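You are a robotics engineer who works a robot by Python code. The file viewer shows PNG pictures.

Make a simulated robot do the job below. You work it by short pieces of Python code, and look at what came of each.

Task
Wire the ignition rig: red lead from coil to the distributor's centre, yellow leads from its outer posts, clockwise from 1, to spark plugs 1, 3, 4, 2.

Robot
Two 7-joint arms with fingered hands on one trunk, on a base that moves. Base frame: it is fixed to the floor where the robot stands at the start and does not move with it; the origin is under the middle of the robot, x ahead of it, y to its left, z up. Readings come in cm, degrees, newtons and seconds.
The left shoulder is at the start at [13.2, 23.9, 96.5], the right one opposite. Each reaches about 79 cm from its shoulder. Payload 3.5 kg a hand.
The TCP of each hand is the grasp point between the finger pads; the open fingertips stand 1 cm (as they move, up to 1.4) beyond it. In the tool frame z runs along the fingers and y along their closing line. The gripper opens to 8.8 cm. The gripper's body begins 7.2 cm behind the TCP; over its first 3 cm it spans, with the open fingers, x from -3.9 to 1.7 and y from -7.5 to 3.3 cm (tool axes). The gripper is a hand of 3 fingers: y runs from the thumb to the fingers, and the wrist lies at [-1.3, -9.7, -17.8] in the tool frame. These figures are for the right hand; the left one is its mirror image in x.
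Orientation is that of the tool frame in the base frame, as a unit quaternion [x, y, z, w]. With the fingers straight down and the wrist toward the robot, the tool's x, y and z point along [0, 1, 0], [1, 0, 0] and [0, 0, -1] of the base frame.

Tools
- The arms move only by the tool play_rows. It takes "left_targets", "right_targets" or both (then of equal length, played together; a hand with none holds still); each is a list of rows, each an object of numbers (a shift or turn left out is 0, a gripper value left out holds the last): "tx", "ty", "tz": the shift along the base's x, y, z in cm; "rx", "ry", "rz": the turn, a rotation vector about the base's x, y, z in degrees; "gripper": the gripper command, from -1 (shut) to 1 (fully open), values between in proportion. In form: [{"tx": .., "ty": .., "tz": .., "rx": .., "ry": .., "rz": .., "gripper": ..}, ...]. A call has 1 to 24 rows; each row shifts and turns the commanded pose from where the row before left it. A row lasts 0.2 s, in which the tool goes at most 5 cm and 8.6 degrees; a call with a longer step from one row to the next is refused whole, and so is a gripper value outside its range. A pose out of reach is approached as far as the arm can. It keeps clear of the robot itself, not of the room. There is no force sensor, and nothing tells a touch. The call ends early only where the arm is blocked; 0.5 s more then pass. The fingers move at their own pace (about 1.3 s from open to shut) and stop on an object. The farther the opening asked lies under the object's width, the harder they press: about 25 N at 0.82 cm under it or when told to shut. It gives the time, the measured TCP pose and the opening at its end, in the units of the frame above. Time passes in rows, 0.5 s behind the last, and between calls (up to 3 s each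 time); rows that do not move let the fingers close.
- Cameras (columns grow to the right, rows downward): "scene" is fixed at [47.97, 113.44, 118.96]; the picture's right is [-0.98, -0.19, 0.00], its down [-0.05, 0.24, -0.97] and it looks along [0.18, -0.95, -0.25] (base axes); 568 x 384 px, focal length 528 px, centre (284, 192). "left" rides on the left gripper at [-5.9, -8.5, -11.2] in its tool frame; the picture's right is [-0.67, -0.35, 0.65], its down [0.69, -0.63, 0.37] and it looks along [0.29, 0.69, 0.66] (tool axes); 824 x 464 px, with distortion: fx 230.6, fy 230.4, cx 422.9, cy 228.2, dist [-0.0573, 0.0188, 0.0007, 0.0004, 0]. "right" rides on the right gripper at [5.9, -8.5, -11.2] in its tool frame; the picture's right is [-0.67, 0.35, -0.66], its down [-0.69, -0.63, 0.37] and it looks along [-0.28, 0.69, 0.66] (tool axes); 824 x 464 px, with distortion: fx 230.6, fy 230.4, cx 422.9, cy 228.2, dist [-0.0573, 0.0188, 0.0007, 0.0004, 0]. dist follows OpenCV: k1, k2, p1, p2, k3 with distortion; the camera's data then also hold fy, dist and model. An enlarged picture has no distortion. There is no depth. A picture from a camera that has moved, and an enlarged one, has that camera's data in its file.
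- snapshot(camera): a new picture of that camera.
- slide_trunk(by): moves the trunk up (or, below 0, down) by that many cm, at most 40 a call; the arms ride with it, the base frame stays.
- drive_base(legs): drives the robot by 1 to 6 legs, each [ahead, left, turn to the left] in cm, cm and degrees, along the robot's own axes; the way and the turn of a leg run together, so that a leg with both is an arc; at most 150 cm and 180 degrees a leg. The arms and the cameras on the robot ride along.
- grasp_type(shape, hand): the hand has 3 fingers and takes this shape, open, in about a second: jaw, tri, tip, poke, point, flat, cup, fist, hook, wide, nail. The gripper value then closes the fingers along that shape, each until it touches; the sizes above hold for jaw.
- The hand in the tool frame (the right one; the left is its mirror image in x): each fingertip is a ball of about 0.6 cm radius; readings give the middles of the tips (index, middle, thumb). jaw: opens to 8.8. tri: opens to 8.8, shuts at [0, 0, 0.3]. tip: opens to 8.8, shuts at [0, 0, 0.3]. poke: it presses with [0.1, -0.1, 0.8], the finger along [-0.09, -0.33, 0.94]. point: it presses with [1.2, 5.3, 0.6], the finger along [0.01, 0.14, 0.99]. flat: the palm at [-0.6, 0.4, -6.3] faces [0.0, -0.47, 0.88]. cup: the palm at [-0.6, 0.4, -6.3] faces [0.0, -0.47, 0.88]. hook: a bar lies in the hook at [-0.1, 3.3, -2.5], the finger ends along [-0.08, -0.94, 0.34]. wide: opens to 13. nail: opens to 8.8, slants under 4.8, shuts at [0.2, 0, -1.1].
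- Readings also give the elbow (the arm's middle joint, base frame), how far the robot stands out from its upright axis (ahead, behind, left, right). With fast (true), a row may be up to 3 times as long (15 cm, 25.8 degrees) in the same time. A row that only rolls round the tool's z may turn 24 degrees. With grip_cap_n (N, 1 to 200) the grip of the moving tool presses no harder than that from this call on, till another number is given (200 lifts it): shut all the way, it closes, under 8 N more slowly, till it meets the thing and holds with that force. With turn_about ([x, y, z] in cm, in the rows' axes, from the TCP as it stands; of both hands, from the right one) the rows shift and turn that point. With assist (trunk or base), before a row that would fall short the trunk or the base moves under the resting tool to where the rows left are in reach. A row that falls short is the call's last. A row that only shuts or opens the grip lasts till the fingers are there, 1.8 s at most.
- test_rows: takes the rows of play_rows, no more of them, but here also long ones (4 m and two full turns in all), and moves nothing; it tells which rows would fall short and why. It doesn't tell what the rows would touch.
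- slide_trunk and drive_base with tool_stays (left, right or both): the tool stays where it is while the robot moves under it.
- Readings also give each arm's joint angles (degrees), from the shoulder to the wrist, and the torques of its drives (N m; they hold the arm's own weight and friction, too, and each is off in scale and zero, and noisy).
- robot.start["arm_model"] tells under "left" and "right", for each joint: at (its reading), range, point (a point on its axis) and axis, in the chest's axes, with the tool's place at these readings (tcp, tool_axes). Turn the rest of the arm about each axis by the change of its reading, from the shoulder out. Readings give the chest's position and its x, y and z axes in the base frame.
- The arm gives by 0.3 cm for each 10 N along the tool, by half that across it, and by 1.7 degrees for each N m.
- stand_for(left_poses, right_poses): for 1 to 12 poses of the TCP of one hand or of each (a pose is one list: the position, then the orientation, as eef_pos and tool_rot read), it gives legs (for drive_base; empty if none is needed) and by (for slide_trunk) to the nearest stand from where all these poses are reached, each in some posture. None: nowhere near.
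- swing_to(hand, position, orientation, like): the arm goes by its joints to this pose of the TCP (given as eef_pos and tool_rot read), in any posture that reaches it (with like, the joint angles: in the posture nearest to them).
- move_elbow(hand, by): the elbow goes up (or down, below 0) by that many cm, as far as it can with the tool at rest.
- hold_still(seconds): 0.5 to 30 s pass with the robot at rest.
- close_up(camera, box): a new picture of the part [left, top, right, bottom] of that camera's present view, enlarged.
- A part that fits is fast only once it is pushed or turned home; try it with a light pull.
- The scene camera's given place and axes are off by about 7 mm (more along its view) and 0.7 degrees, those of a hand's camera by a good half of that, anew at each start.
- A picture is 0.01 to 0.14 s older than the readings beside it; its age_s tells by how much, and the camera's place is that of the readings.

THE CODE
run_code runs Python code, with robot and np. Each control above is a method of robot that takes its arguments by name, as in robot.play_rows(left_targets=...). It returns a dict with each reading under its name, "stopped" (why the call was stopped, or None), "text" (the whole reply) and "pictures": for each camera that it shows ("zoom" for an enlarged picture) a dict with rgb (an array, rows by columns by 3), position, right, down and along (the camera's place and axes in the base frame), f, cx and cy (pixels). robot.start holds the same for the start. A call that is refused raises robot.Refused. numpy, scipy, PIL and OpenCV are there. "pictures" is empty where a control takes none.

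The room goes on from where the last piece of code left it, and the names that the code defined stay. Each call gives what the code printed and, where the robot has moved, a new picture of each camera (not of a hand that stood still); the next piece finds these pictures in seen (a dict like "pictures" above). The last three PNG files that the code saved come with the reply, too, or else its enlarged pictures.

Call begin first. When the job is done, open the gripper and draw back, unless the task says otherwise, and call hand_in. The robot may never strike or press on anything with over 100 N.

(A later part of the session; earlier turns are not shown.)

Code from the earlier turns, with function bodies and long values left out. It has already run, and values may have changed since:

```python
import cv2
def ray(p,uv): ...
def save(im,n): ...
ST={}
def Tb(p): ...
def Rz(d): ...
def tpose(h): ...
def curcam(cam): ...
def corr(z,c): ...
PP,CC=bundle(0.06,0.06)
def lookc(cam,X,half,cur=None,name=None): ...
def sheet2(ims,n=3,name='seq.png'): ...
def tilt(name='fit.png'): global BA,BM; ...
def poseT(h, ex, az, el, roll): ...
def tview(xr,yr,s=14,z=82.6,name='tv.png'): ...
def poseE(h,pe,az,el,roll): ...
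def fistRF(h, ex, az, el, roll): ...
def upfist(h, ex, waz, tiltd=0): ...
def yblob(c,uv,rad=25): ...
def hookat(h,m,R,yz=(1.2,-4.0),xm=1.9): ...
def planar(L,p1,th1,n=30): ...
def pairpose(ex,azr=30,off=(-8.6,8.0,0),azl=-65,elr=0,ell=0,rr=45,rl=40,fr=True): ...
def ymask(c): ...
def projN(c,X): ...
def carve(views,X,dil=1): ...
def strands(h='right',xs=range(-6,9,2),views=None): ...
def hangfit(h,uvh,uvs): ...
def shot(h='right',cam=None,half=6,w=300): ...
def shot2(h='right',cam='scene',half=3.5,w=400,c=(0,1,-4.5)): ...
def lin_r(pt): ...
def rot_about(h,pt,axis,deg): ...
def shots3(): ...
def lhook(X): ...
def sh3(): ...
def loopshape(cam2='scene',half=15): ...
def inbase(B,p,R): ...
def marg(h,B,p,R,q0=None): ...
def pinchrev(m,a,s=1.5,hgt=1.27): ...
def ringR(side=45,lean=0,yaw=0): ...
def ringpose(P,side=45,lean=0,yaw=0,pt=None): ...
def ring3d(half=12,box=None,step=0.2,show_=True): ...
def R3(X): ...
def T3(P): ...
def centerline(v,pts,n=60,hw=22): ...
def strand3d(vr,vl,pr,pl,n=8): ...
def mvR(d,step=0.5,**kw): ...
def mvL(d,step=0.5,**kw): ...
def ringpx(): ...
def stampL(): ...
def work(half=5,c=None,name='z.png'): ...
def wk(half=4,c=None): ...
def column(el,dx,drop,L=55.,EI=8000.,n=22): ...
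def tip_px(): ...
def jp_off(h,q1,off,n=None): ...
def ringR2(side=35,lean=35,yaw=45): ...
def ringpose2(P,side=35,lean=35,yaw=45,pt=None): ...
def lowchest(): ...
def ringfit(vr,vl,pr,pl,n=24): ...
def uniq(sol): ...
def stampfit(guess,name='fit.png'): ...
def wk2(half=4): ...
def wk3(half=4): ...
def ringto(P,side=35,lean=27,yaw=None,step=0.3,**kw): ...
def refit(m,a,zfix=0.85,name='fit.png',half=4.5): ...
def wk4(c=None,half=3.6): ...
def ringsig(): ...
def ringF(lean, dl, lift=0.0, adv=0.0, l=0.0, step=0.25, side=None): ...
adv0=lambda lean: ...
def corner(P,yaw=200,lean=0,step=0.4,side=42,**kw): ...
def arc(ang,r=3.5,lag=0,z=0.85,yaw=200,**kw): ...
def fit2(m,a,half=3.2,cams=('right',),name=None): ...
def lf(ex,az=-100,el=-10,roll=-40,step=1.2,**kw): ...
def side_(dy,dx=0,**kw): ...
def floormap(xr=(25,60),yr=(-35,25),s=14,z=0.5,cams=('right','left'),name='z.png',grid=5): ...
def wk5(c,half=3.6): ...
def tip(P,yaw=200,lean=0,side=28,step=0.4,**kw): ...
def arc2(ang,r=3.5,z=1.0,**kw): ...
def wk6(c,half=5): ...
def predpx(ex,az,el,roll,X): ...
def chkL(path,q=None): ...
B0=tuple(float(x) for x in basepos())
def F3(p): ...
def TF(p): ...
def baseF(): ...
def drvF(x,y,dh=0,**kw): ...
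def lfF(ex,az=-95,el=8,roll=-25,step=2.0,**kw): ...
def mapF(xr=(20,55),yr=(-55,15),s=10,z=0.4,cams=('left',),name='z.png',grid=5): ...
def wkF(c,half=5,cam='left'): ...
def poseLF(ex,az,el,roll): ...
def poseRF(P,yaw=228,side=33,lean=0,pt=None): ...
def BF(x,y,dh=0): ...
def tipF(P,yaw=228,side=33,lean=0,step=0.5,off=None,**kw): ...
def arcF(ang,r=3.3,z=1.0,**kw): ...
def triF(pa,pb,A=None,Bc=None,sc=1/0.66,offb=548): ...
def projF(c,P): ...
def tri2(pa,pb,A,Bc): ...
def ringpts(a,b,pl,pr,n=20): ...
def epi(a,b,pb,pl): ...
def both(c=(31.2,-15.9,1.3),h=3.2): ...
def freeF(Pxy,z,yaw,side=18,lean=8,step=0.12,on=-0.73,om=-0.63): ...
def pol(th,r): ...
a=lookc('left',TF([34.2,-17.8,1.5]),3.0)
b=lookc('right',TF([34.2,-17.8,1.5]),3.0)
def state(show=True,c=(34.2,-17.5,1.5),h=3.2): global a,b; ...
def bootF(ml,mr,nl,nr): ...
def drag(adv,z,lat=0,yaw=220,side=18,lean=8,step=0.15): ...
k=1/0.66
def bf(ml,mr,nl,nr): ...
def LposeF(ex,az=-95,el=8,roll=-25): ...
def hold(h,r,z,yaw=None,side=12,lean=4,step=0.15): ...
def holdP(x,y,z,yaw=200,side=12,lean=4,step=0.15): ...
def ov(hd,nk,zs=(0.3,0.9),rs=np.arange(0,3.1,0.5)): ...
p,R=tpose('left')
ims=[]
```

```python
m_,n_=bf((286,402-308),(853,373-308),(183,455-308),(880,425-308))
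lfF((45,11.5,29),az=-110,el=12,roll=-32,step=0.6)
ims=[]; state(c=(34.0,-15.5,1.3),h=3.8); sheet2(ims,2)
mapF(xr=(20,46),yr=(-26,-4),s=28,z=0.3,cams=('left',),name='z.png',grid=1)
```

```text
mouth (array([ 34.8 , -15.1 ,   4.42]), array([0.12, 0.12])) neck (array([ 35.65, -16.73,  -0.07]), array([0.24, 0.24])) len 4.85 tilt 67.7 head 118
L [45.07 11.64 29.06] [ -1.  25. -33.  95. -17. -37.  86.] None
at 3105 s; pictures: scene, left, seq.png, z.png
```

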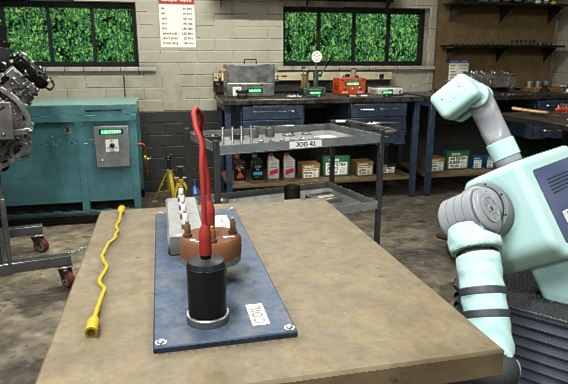

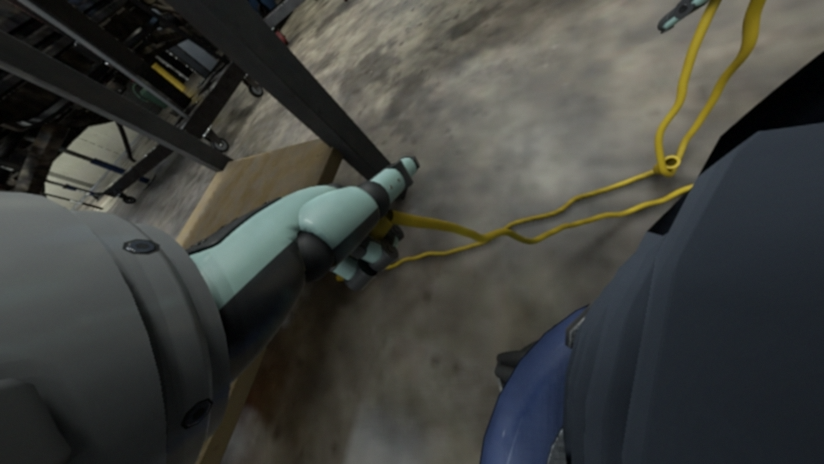

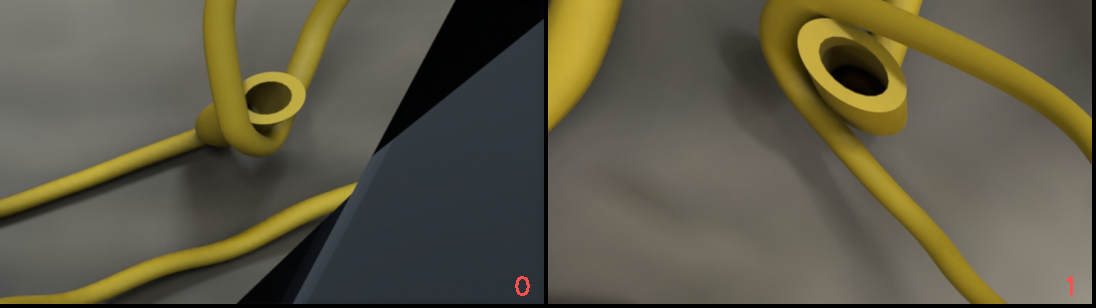

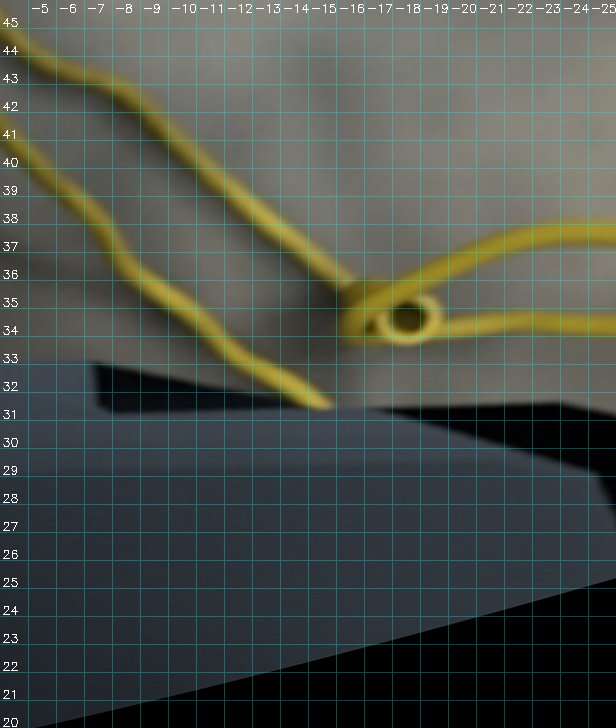

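```python
lfF((46.5,11,29),az=-112,el=12,roll=-32,step=0.6)
drvF(5,10,-17,tool_stays='both')
def seat(x,y,z,yaw=170,side=12,lean=4,step=0.12):
    on=1.08-0.129*(lean+6); om=-1.84+0.068*(side-12); freeF([x,y],z,yaw,side,lean,step,on,om)
ims=[]; state(c=(34.3,-15.5,1.5),h=3.5)
seat(34.7,-15.85,1.35,yaw=172)
state(c=(34.3,-15.5,1.5),h=3.5); sheet2(ims,2)
```

```text
L [46.33 10.98 28.83] [  2.  26. -33.  94. -15. -37.  84.] None
base [ -8.6  -9.2 -43. ] None
baseF (array([5.09, 9.83]), -17.5)
[ 34.58 -15.88] 1.37 [ 35.  11. -49.  49. -21. -80.  72.] None
at 3113 s; pictures: scene, right, left, seq.png
```

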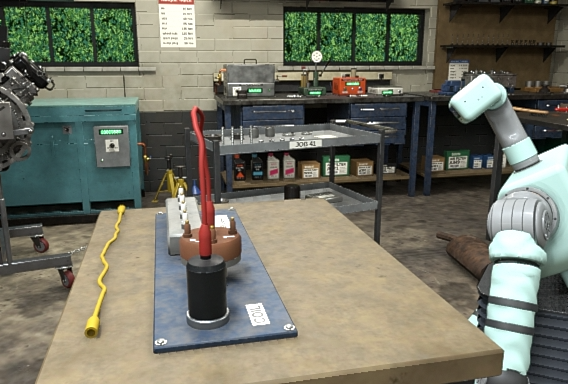

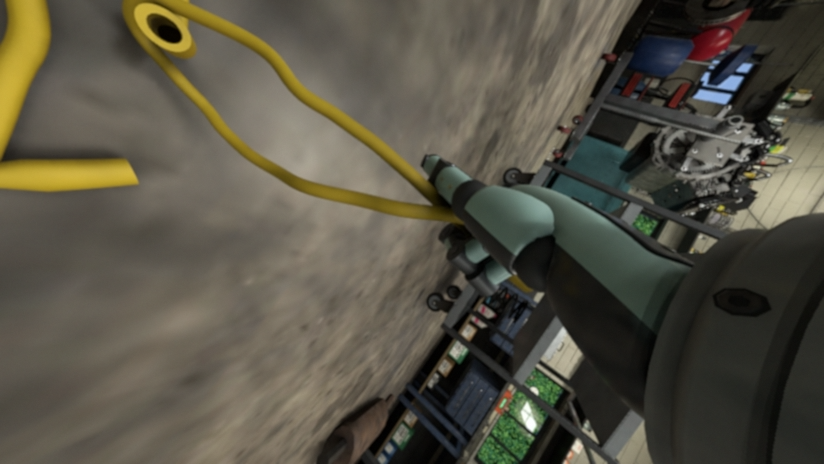

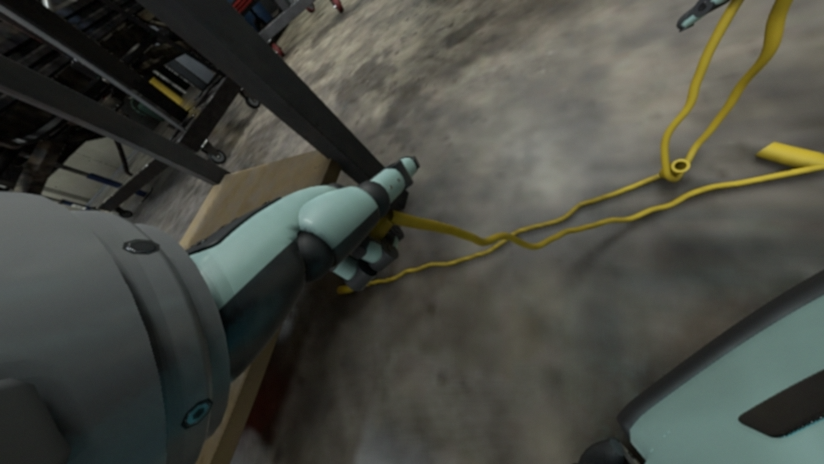

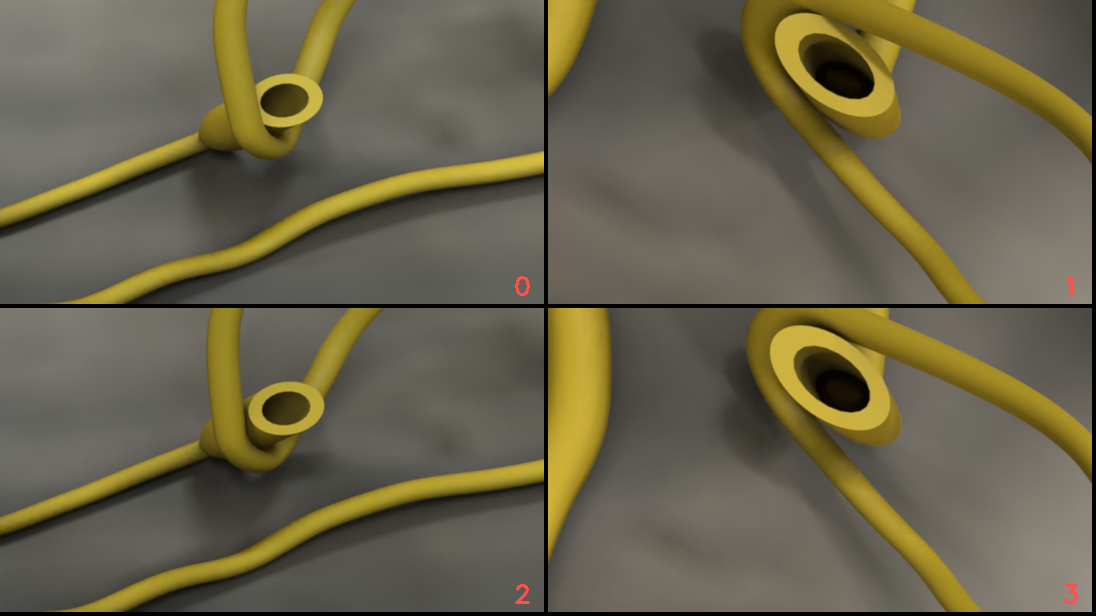

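```python
NK3=np.array([35.6,-16.75,0.3])
def mouth(ml,mr):
    m,e=tri2(np.array(ml)*k,(np.array(mr)-[548,0])*k,a,b); v=m-NK3
    th=np.degrees(np.arcsin(v[2]/np.linalg.norm(v))); hd=np.degrees(np.arctan2(v[1],v[0]))%360
    print('mouth',np.round(m,2),e,'len %.2f tilt %.1f head %.0f'%(np.linalg.norm(v),th,hd)); return m,th,hd
def onplane(view,px,hd,nk=None):
    nk=NK3 if nk is None else nk
    o,d=ray(view,np.array(px,float)); o1=F3(Tb(o)); d1=F3(Tb(o+d))-o1
    n=np.array([-np.sin(np.radians(hd)),np.cos(np.radians(hd)),0]); X=o1+d1*((nk-o1)@n)/(d1@n)
    return np.round([np.linalg.norm((X-nk)[:2]),X[2]],2)
m,th,hd=mouth((286,408-308),(832,376-308))
for px in [(240,455),(255,461),(270,460),(283,448)]: print(px,onplane(a,(np.array(px)-[0,308])*k,hd))
seat(34.75,-16.0,0.95,yaw=168)
ims=[]; state(c=(34.3,-15.5,1.5),h=3.2); sheet2(ims,2)
```

```text
mouth [ 34.7  -15.43   4.28] [0.01 0.01] len 4.29 tilt 68.1 head 124
(240, 455) [1.4  1.07]
(255, 461) [2.07 1.81]
(270, 460) [2.72 2.52]
(283, 448) [2.63 3.42]
[ 34.49 -15.97] 0.86 [ 35.  10. -47.  46. -20. -80.  74.] None
at 3114 s; pictures: scene, right, seq.png
```

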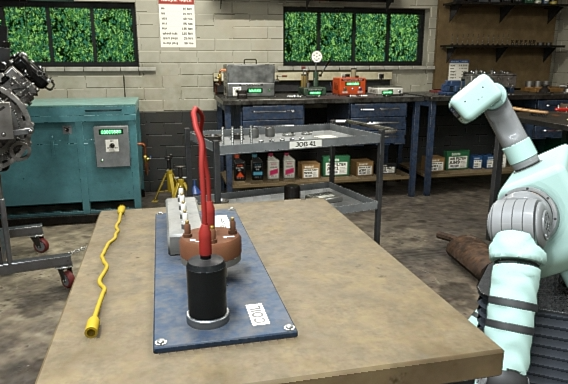

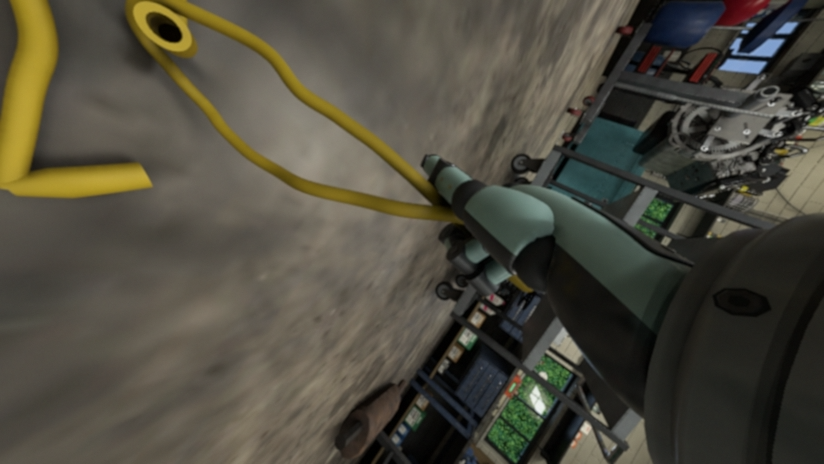

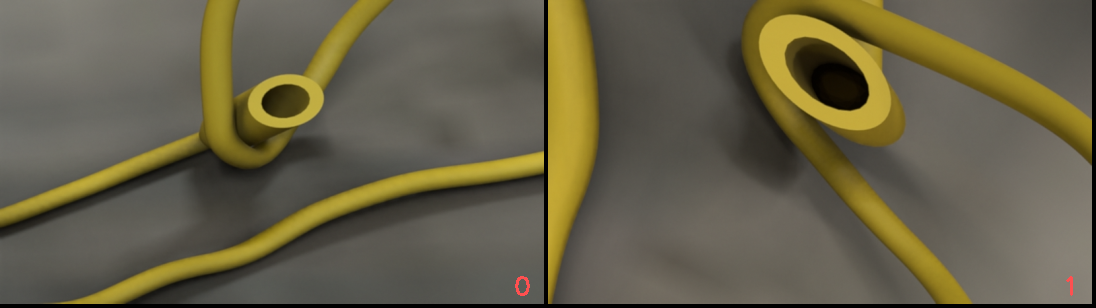

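```python
m,th,hd=mouth((286,100),(826,73))
pl=np.array([(216,60),(216,100),(220,130),(232,152),(248,158),(266,153),(282,135),(300,105),(320,75),(340,42)])*k
for pb in [(800,10),(770,12),(753,35),(756,65),(775,100),(800,135),(830,170),(860,205)]:
    X,e,q=epi(a,b,(np.array(pb)-[548,0])*k,pl); d=X-NK3; t=np.radians(hd)
    print(pb,np.round(X,2),e,np.round(q/k),'r %.2f lat %.2f'%(d[0]*np.cos(t)+d[1]*np.sin(t),-d[0]*np.sin(t)+d[1]*np.cos(t)))
save(np.hstack([a['rgb'],b['rgb']]),'a.png')
```

```text
mouth [ 34.62 -15.47   4.19] [0.06 0.06] len 4.21 tilt 67.5 head 127
(800, 10) [ 34.5  -14.41   6.1 ] [0. 0.] [310.  91.] r 2.53 lat -0.55
(770, 12) [ 34.37 -14.56   4.41] [0. 0.] [290. 122.] r 2.49 lat -0.35
(753, 35) [ 34.27 -15.09   1.97] [0.03 0.03] [264. 154.] r 2.13 lat 0.05
(756, 65) [ 34.11 -15.61   1.27] [0.1 0.1] [265. 153.] r 1.81 lat 0.49
(775, 100) [ 34.03 -16.29   0.43] [0.07 0.07] [266. 153.] r 1.32 lat 0.97
(800, 135) [ 34.02 -17.12  -0.7 ] [0. 0.] [264. 154.] r 0.67 lat 1.48
(830, 170) [ 34.26 -18.3   -2.66] [0. 0.] [245. 157.] r -0.42 lat 2.01
(860, 205) [ 33.93 -18.37   0.57] [0. 0.] [300. 105.] r -0.27 lat 2.31
at 3114 s; pictures: a.png
```

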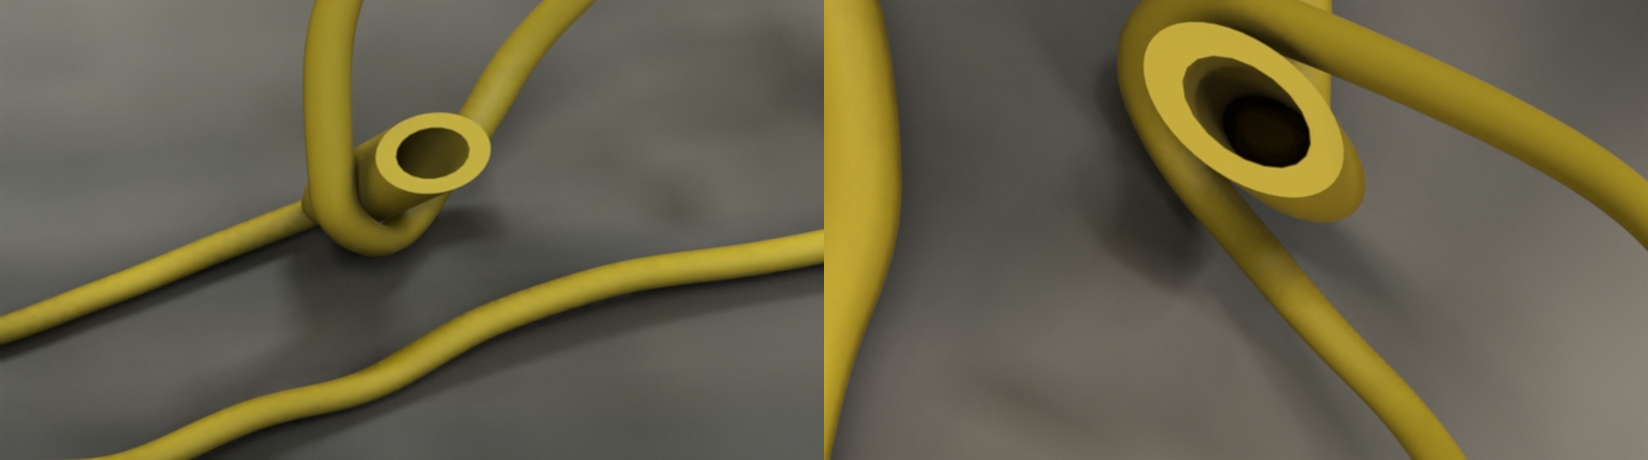

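```python
def rel_(X): d=X-NK3; t=np.radians(hd); return 'r %.2f lat %.2f z %.2f'%(d[0]*np.cos(t)+d[1]*np.sin(t),-d[0]*np.sin(t)+d[1]*np.cos(t),X[2])
LA=[(333,0),(327,100),(330,180),(340,218),(360,236),(380,241)]
RA=[(380,241),(402,234),(422,212),(432,195),(480,112),(510,70),(560,10)]
for pb in [(750,140),(640,80),(520,28),(440,10),(380,8),(335,30)]:
    X,e,q=epi(a,b,pb,LA); print('L',pb,e,np.round(q),rel_(X))
for pb in [(318,80),(328,125),(350,170),(400,232),(470,310),(540,380),(610,450)]:
    X,e,q=epi(a,b,pb,RA); print('R',pb,e,np.round(q),rel_(X))
```

```text
L (750, 140) [0. 0.] [332.  23.] r -0.34 lat -1.84 z 6.94
L (640, 80) [0. 0.] [328.  90.] r 0.41 lat -1.77 z 5.69
L (520, 28) [0. 0.] [329. 155.] r 1.15 lat -1.56 z 4.30
L (440, 10) [0. 0.] [334. 196.] r 1.55 lat -1.26 z 3.21
L (380, 8) [0. 0.] [346. 224.] r 1.84 lat -0.90 z 2.41
L (335, 30) [0. 0.] [370. 238.] r 2.00 lat -0.38 z 1.81
R (318, 80) [0.04 0.04] [400. 235.] r 1.92 lat 0.29 z 1.49
R (328, 125) [0.09 0.09] [400. 235.] r 1.56 lat 0.73 z 0.71
R (350, 170) [0.07 0.07] [403. 233.] r 1.13 lat 1.18 z -0.03
R (400, 232) [0. 0.] [384. 240.] r 0.15 lat 1.79 z -1.87
R (470, 310) [0. 0.] [450. 164.] r -0.31 lat 2.34 z 0.30
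R (540, 380) [0. 0.] [485. 105.] r -1.05 lat 2.83 z 1.29
R (610, 450) [0. 0.] [548.  24.] r -1.50 lat 3.25 z 3.26
at 3114 s; pictures: none, as the robot has not moved
```

```python
lfF((46,8,33),az=-118,el=12,roll=-32,step=0.8)
lfF((48,2,36),az=-130,el=12,roll=-32,step=0.8)
ims=[]; state(c=(34.3,-15.3,1.8),h=3.5)
ov(127,NK3,zs=(0.3,0.9,1.5))
```

```text
L [46.09  8.   33.  ] [ 24.  35. -47.  98.  13. -48.  69.] None
L [48.02  1.89 36.06] [ 38.  35. -54.  97.  27. -54.  61.] None
at 3119 s; pictures: scene, left, a.png
```

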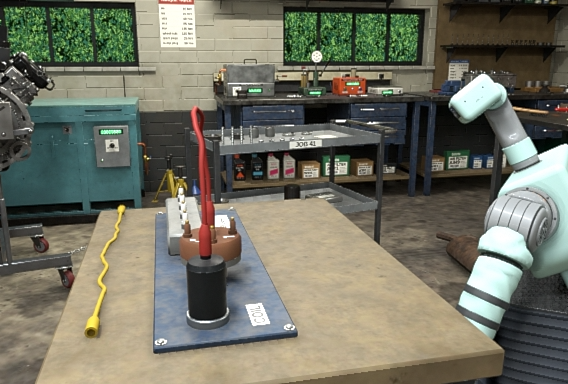

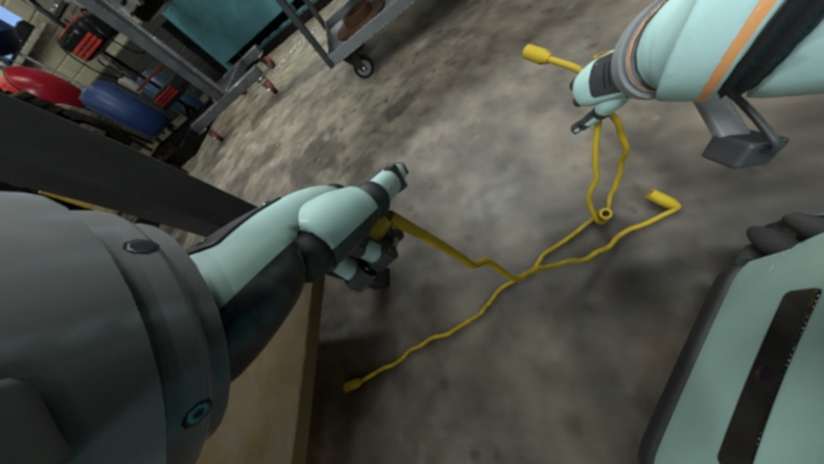

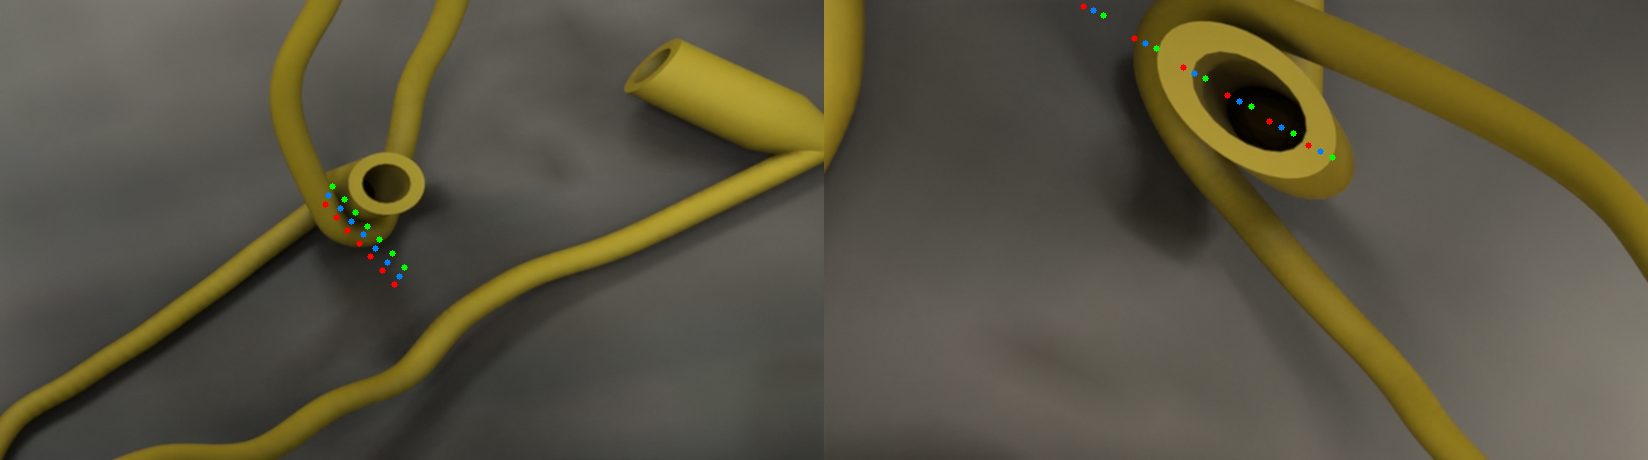

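```python
holdP(34.7,-16.55,0.8,yaw=160,step=0.1)
ims=[]; state(c=(34.3,-15.5,1.8),h=3.2)
holdP(35.05,-16.4,0.7,yaw=152,step=0.1)
state(c=(34.3,-15.5,1.8),h=3.2); sheet2(ims,2)
```

```text
[ 35.05 -16.64] 0.92 [ 36.   6. -42.  42. -19. -84.  78.] None
[ 35.15 -16.42] 0.6 [ 37.   4. -38.  40. -17. -86.  82.] None
at 3127 s; pictures: scene, right, seq.png
```

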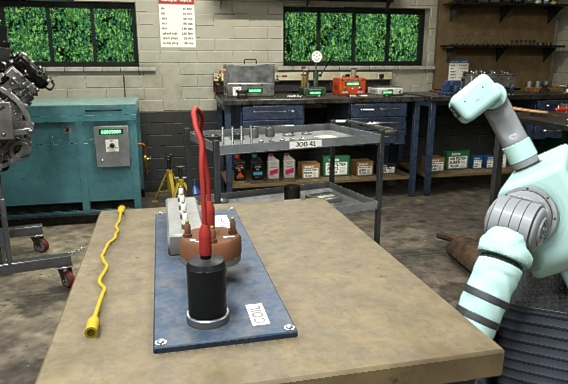

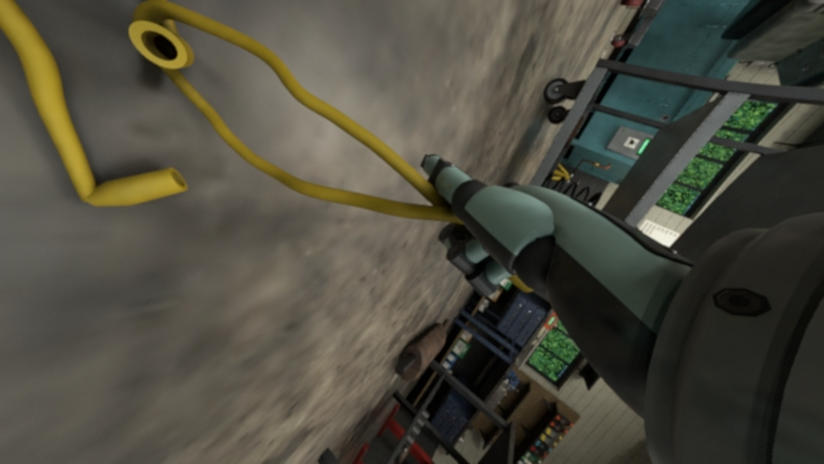

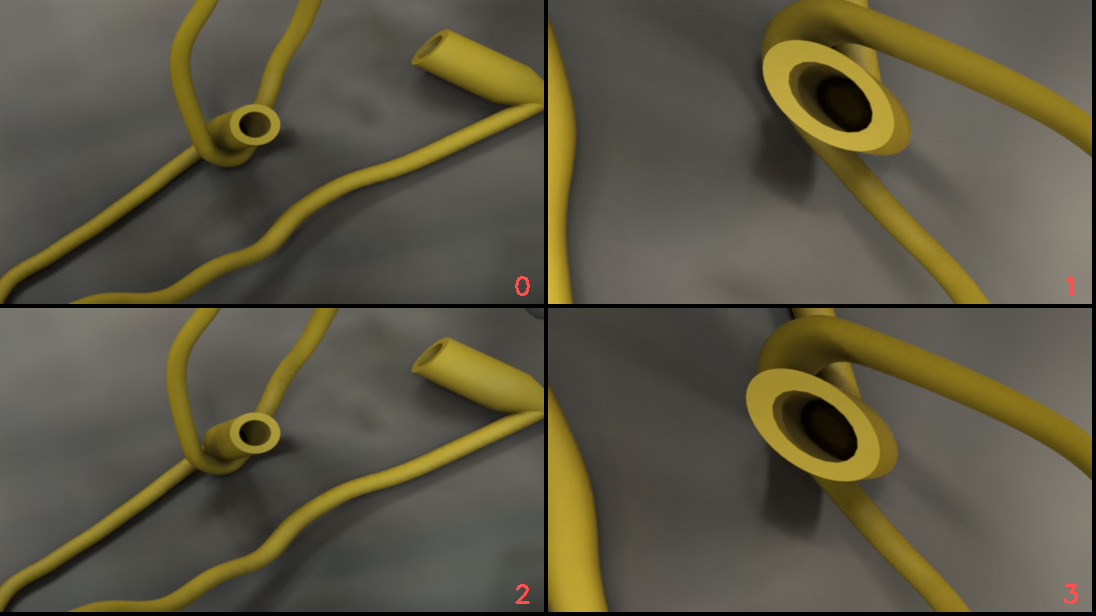

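```python
ims=[]; state(c=(34.7,-15.8,1.3),h=2.4)
ov(127,NK3,zs=(0.3,0.9,1.5),rs=np.arange(0,2.1,0.5))
p,R=tpose('left'); print(F3(Tb(a['position'])),F3(Tb(b['position'])))
```

```text
[40.51  5.25 44.41] [ 33.03 -11.52  22.96]
at 3127 s; pictures: a.png
```

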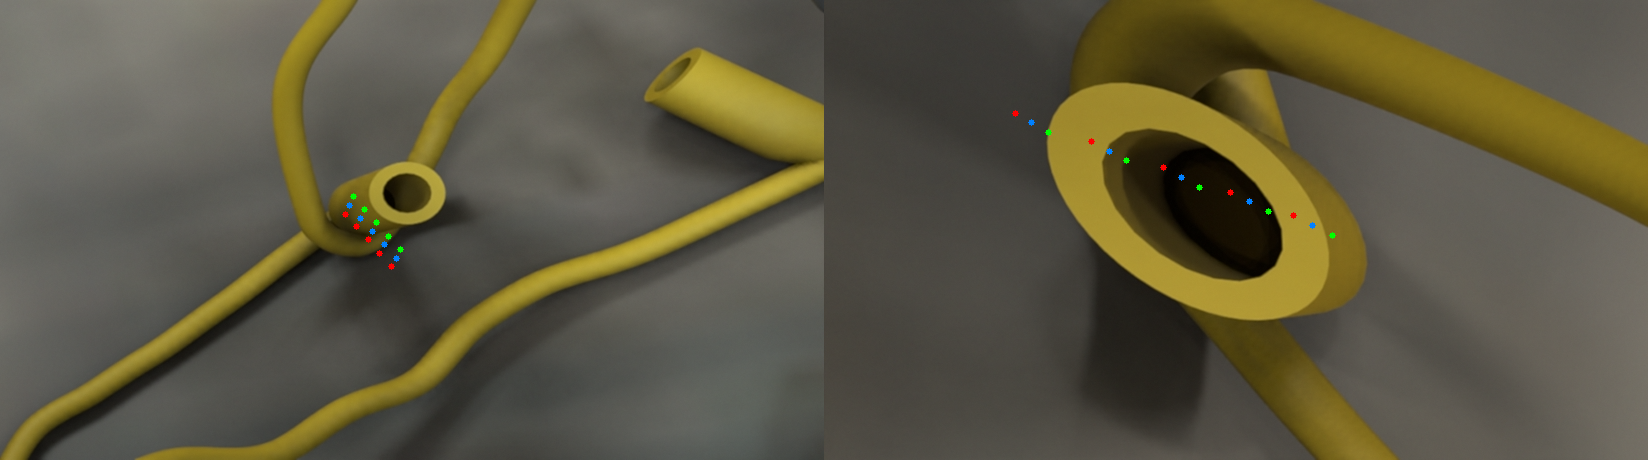

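```python
A0=corr(curcam('left'),CC['left']); B0c=corr(curcam('right'),CC['right'])
a=lookc('left',TF((31,-15,1.5)),9); b=lookc('right',TF((29.5,-16.5,1.5)),6.5)
save(np.hstack([a['rgb'],b['rgb']]),'a.png')
from scipy.optimize import minimize
def elast(X,Z,EI=2000,L=53.6,n=22,exit_ang=78):
    l=L/n
    def xy(t): return np.r_[0,np.cumsum(l*np.cos(t))],0.6+np.r_[0,np.cumsum(l*np.sin(t))]
    def E(t):
        x,z=xy(t); d=np.diff(np.r_[t,np.radians(exit_ang)])
        return (0.5*EI/l*np.sum(d**2)+l*np.sum((z[1:]+z[:-1])/2)+200*np.sum(np.minimum(z-0.3,0)**2))/100
    t0=np.linspace(0.1,1.4,n)
    r=minimize(E,t0,constraints=[{'type':'eq','fun':lambda t:np.array([xy(t)[0][-1]-X,xy(t)[1][-1]-Z])}],method='SLSQP',options={'maxiter':300,'ftol':1e-10})
    return xy(r.x),r.fun*100
for ea in (12,):
  for X,Z in [(31.4,36),(29,41),(27,43),(25,45),(22,47),(19,49)]:
    (x,z),e=elast(X,Z,exit_ang=ea); _,e2=elast(X+0.1,Z,exit_ang=ea)
    print(ea,X,Z,'z@10.3 %.1f'%np.interp(10.3,x[:12],z[:12]),'H %.1f'%((e2-e)/0.1))
p,R=tpose('left'); print(Rz(-B0[2])@R)
```

```text
12 31.4 36 z@10.3 0.9 H -5.0
12 29 41 z@10.3 4.3 H -3.3
12 27 43 z@10.3 5.9 H -3.6
12 25 45 z@10.3 8.3 H -3.5
12 22 47 z@10.3 11.7 H -4.1
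12 19 49 z@10.3 24.1 H -3.4
[[ 0.63  0.73 -0.26]
 [ 0.75 -0.66 -0.05]
 [-0.21 -0.16 -0.96]]
at 3127 s; pictures: a.png
```

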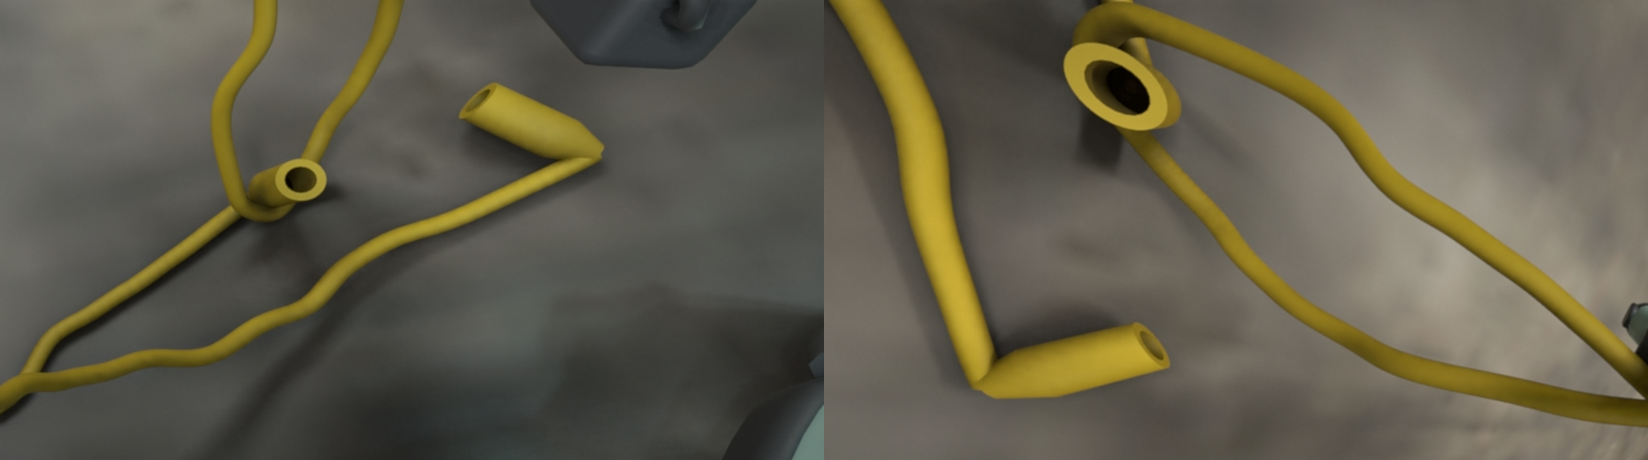

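```python
NC,e=tri2((597,155),(161,383),a,b); print('C neck',NC,e)
pl=[(597,158),(520,188),(440,224),(390,243),(345,268),(310,303),(260,322),(220,350),(150,357),(100,372),(30,382)]
for pb in [(135,310),(112,240),(98,170),(96,120),(70,65),(35,10)]:
    X,e,q=epi(a,b,pb,pl); print(pb,np.round(X,2),e,np.round(q))
def elast(X,Z,EI=2000,L=53.6,n=22):
    l=L/n
    def xy(t): return np.r_[0,np.cumsum(l*np.cos(t))],0.6+np.r_[0,np.cumsum(l*np.sin(t))]
    def E(t):
        x,z=xy(t); d=np.diff(t)
        return (0.5*EI/l*np.sum(d**2)+l*np.sum((z[1:]+z[:-1])/2)+200*np.sum(np.minimum(z-0.3,0)**2))/100
    t0=np.linspace(0.1,1.4,n)
    r=minimize(E,t0,constraints=[{'type':'eq','fun':lambda t:np.array([xy(t)[0][-1]-X,xy(t)[1][-1]-Z])}],method='SLSQP',options={'maxiter':300,'ftol':1e-10})
    return xy(r.x),r.fun*100
for EI in (1000,3000):
  for X,Z in [(31.4,36),(31,38),(29,41),(27,42),(25,43),(25,45),(22,45)]:
    (x,z),e=elast(X,Z,EI); _,e2=elast(X+0.1,Z,EI)
    print(EI,X,Z,'z@10.3 %.1f'%np.interp(10.3,x[:12],z[:12]),'H %.1f'%((e2-e)/0.1))
```

```text
C neck [ 25.33 -19.06   1.36] [0.03 0.03]
(135, 310) [ 27.26 -17.36   2.01] [0.01 0.01] [536. 182.]
(112, 240) [ 28.76 -16.11   2.25] [0. 0.] [484. 204.]
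(98, 170) [ 30.03 -15.27   1.54] [0.01 0.01] [433. 227.]
(96, 120) [ 30.99 -14.74   1.12] [0. 0.] [398. 240.]
(70, 65) [ 31.78 -13.89   1.68] [0. 0.] [376. 251.]
(35, 10) [ 32.37 -13.08   2.61] [0. 0.] [362. 258.]
1000 31.4 36 z@10.3 0.9 H 8.1
1000 31 38 z@10.3 2.2 H 9.2
1000 29 41 z@10.3 4.0 H 9.2
1000 27 42 z@10.3 4.2 H 7.1
1000 25 43 z@10.3 4.5 H 5.3
1000 25 45 z@10.3 7.0 H 8.2
1000 22 45 z@10.3 5.7 H 3.5
3000 31.4 36 z@10.3 1.6 H 2.0
3000 31 38 z@10.3 2.8 H 3.4
3000 29 41 z@10.3 4.6 H 3.9
3000 27 42 z@10.3 4.8 H 1.9
3000 25 43 z@10.3 5.1 H 0.3
3000 25 45 z@10.3 7.5 H 3.6
3000 22 45 z@10.3 6.4 H -1.0
at 3127 s; pictures: none, as the robot has not moved
```

```python
p,R=tpose('right')
pts={'thumb':(4.2,4,-3.5),'exit':(2.33,0.44,-4.67),'cam':(5.9,-8.5,-11.2),'wrist':(-1.3,-9.7,-17.8),'palm':(0,-3,-9)}
PR={n:F3(p+R@np.array(v)) for n,v in pts.items()}; PR['elbow']=F3(Tb(np.array(ST['right_elbow'])))
(x,z),_=elast(25,45,2000)
for ang in (28,18):
    S=np.c_[25.3+x*np.cos(np.radians(ang)),-19.1+x*np.sin(np.radians(ang)),z]
    print(ang,{n:round(np.linalg.norm(S-v,axis=1).min(),1) for n,v in PR.items()})
print(PR)
def Chand(ang,X,Z,step=0.6,az=None):
    lfF((25.3+X*np.cos(np.radians(ang)),-19.1+X*np.sin(np.radians(ang)),Z),az=(ang-168 if az is None else az),el=12,roll=-32,step=step)
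holdP(35.15,-16.5,0.25,yaw=152,step=0.1)
Chand(36,27,42.5)
ims=[]; state(c=(34.3,-15.3,2.5),h=3.5); sheet2(ims,2)
```

```text
28 {'thumb': np.float64(11.1), 'exit': np.float64(11.5), 'cam': np.float64(9.7), 'wrist': np.float64(10.5), 'palm': np.float64(11.5), 'elbow': np.float64(32.3)}
18 {'thumb': np.float64(8.7), 'exit': np.float64(9.7), 'cam': np.float64(11.1), 'wrist': np.float64(11.8), 'palm': np.float64(10.3), 'elbow': np.float64(32.7)}
{'thumb': array([ 39.26, -22.47,  16.45]), 'exit': array([ 36.75, -21.36,  19.62]), 'cam': array([ 33.06, -11.  ,  23.42]), 'wrist': array([ 35.04, -11.11,  33.06]), 'palm': array([ 36.02, -18.67,  24.94]), 'elbow': array([ 19.07, -18.07,  56.26])}
[ 35.02 -16.31] 0.31 [ 38.   4. -38.  37. -17. -85.  81.] None
L [47.09 -3.33 42.47] [ 42.  30. -52. 106.  33. -71.  66.] None
at 3132 s; pictures: scene, right, left, seq.png
```

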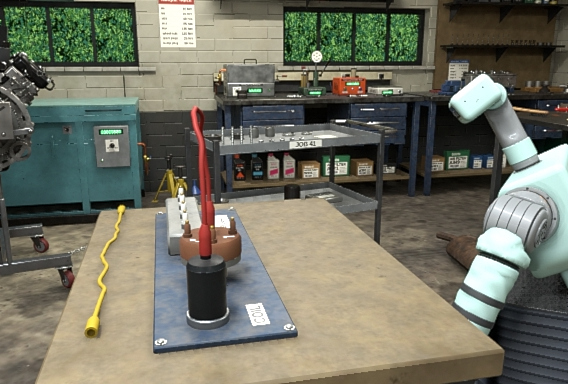

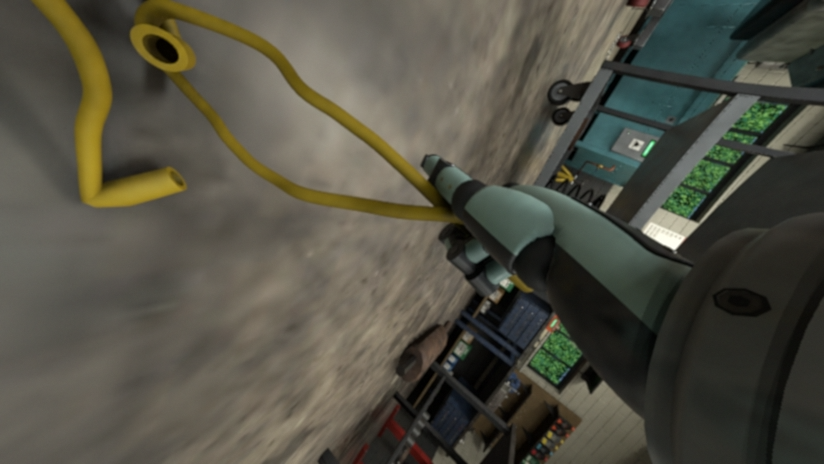

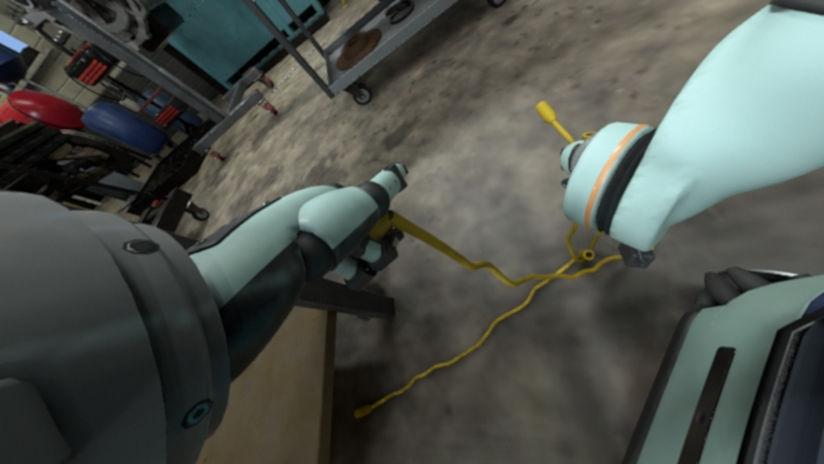

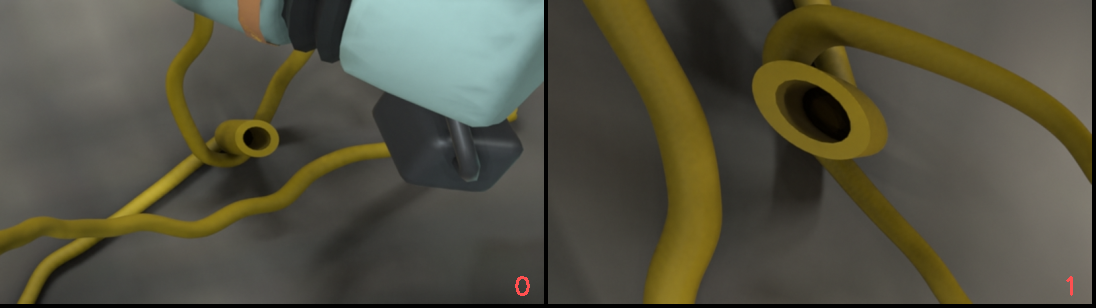

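```python
m,th,hd=mouth((256,139),(807,110))
def strand(pl,pbs):
    pl=np.array(pl)*k
    for pb in pbs:
        X,e,q=epi(a,b,(np.array(pb)-[548,0])*k,pl); print(pb,np.round(X,2),e,np.round(q/k),rel_(X))
strand([(385,149),(345,156),(312,172),(285,198),(240,209),(200,229),(145,220),(100,228),(45,224)],[(672,290),(692,230),(690,170),(672,110),(640,55),(615,10)])
```

```text
mouth [ 34.59 -15.26   4.45] [0.04 0.04] len 4.52 tilt 66.6 head 124
(672, 290) [ 28.5  -17.98  -2.83] [0.05 0.05] [385. 149.] r 2.97 lat 6.57 z -2.83
(692, 230) [ 30.07 -17.66  -4.4 ] [0. 0.] [339. 159.] r 2.35 lat 5.09 z -4.40
(690, 170) [ 29.97 -21.04 -27.01] [0.01 0.01] [273. 201.] r -0.39 lat 7.07 z -27.01
(672, 110) [ 32.32 -17.48 -15.86] [0.01 0.01] [253. 206.] r 1.24 lat 3.12 z -15.86
(640, 55) [ 33.32 -15.01  -6.58] [0. 0.] [253. 206.] r 2.72 lat 0.91 z -6.58
(615, 10) [ 33.81 -13.83  -2.12] [0.01 0.01] [253. 206.] r 3.42 lat -0.16 z -2.12
at 3132 s; pictures: none, as the robot has not moved
```

```python
def bywidth(view,p1,p2,dia=0.6,off=548):
    o,d1=ray(view,(np.array(p1)-[off,0])*k); _,d2=ray(view,(np.array(p2)-[off,0])*k)
    d1=d1/np.linalg.norm(d1); d2=d2/np.linalg.norm(d2); ang=np.arccos(d1@d2); D=dia/2/np.sin(ang/2); d=(d1+d2)/np.linalg.norm(d1+d2)
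    X=F3(Tb(o+D*d)); return np.round(X,2),rel_(X)
def edges(view,p,dirn,off=548,L=70):
    p=(np.array(p,float)-[off,0])*k; n=np.array(dirn,float); n/=np.linalg.norm(n); t=np.arange(-L,L,0.25)
    im=view['rgb'].astype(np.float32); yv=(im[...,0]+im[...,1])/2-im[...,2]
    P=p+t[:,None]*n; v=cv2.remap(yv,P[:,0].astype(np.float32)[None],P[:,1].astype(np.float32)[None],cv2.INTER_LINEAR)[0]
    i=len(t)//2; th_=0.4*v[i]; lo=i; hi=i
    while lo>0 and v[lo]>th_: lo-=1
    while hi<len(t)-1 and v[hi]>th_: hi+=1
    return P[lo]/k+[off,0],P[hi]/k+[off,0]
for p,dn in [((672,290),(1,0.2)),((692,215),(1,0)),((690,165),(1,-0.1)),((672,110),(1,-0.4)),((640,55),(1,-0.55)),((620,18),(1,-0.55))]:
    e1,e2=edges(b,p,dn); print(p,np.round(np.linalg.norm(e1-e2),1),bywidth(b,e1,e2))
e1,e2=edges(a,(165,183),(0.6,0.8),off=0); print('tail left cam',bywidth(a,e1,e2,off=0))
```

```text
(672, 290) 52.6 (array([ 29.98, -16.  ,   5.01]), 'r 3.77 lat 4.23 z 5.01')
(692, 215) 55.3 (array([ 31.82, -14.83,   7.72]), 'r 3.71 lat 2.05 z 7.72')
(690, 165) 53.6 (array([ 32.5 , -14.31,   8.15]), 'r 3.76 lat 1.20 z 8.15')
(672, 110) 51.5 (array([ 33.1 , -13.58,   9.63]), 'r 4.03 lat 0.29 z 9.63')
(640, 55) 50.8 (array([ 33.45, -13.11,   9.68]), 'r 4.22 lat -0.26 z 9.68')
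(620, 18) 54.0 (array([ 33.65, -12.78,  10.1 ]), 'r 4.38 lat -0.61 z 10.10')
tail left cam (array([ 37.99, -11.62,   7.57]), 'r 2.91 lat -4.86 z 7.57')
at 3132 s; pictures: none, as the robot has not moved
```

```python
Chand(26,27,42.5,step=0.5)
Chand(26,28,41,step=0.3)
ims=[]; state(c=(34.3,-15.3,3.2),h=3.5); sheet2(ims,2)
```

```text
L [49.6  -7.32 42.39] [ 53.  28. -56.  96.  44. -67.  55.] None
L [50.41 -6.64 41.02] [ 53.  29. -56.  93.  44. -62.  51.] None
at 3139 s; pictures: scene, left, seq.png
```

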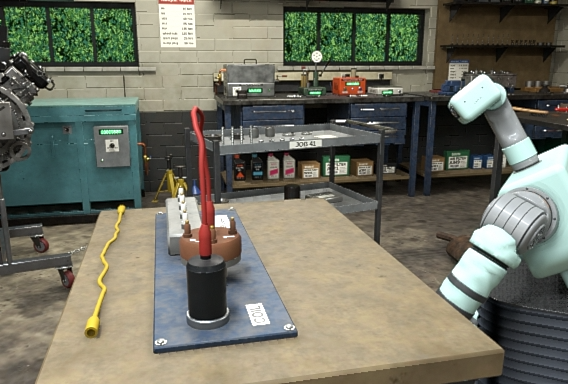

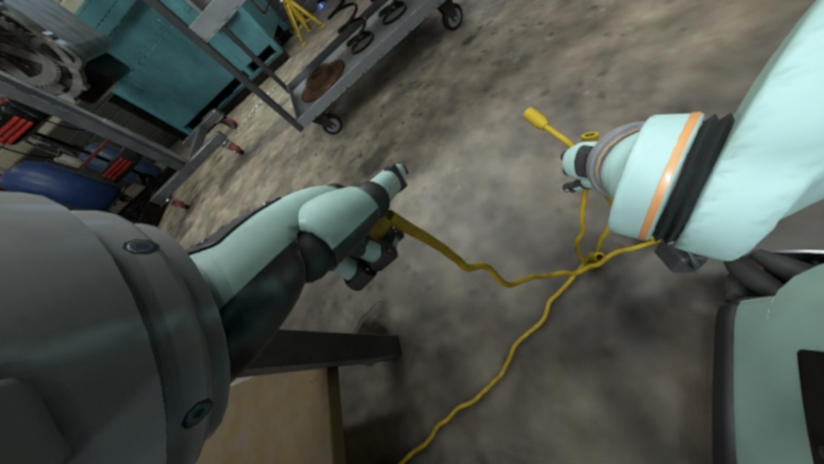

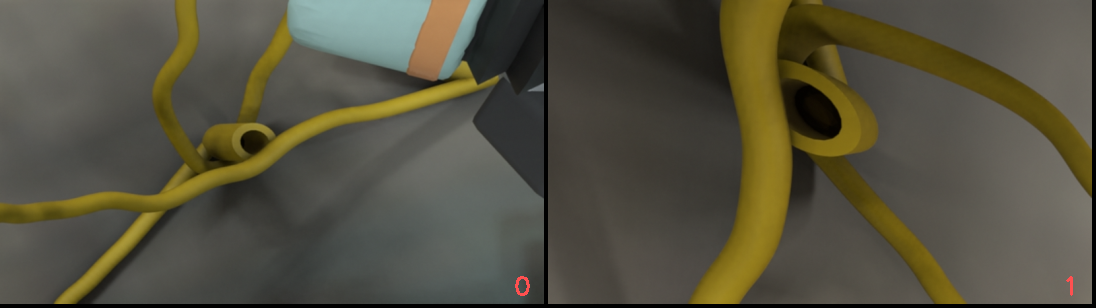

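```python
for p,dn in [((752,245),(1,0.35)),((764,190),(1,0)),((750,30),(1,0))]:
    e1,e2=edges(b,p,dn); print(p,np.round(np.linalg.norm(e1-e2),1),bywidth(b,e1,e2,0.68))
Chand(22,28.3,40.7,step=0.3)
ims=[]; state(c=(34.3,-15.3,3.2),h=3.5)
Chand(22,29,39.3,step=0.2)
state(c=(34.3,-15.3,3.2),h=3.5); sheet2(ims,2)
```

```text
(752, 245) 48.3 (array([ 31.46, -16.67,   3.67]), 'r 2.39 lat 3.38 z 3.67')
(764, 190) 50.5 (array([ 32.82, -15.36,   6.82]), 'r 2.71 lat 1.52 z 6.82')
(750, 30) 76.2 (array([ 34.51, -13.14,  11.9 ]), 'r 3.60 lat -1.12 z 11.90')
L [51.5  -8.58 40.57] [ 57.  27. -57.  87.  48. -59.  45.] None
L [52.19 -8.1  39.36] [ 58.  27. -58.  83.  49. -56.  42.] None
at 3143 s; pictures: scene, left, seq.png
```

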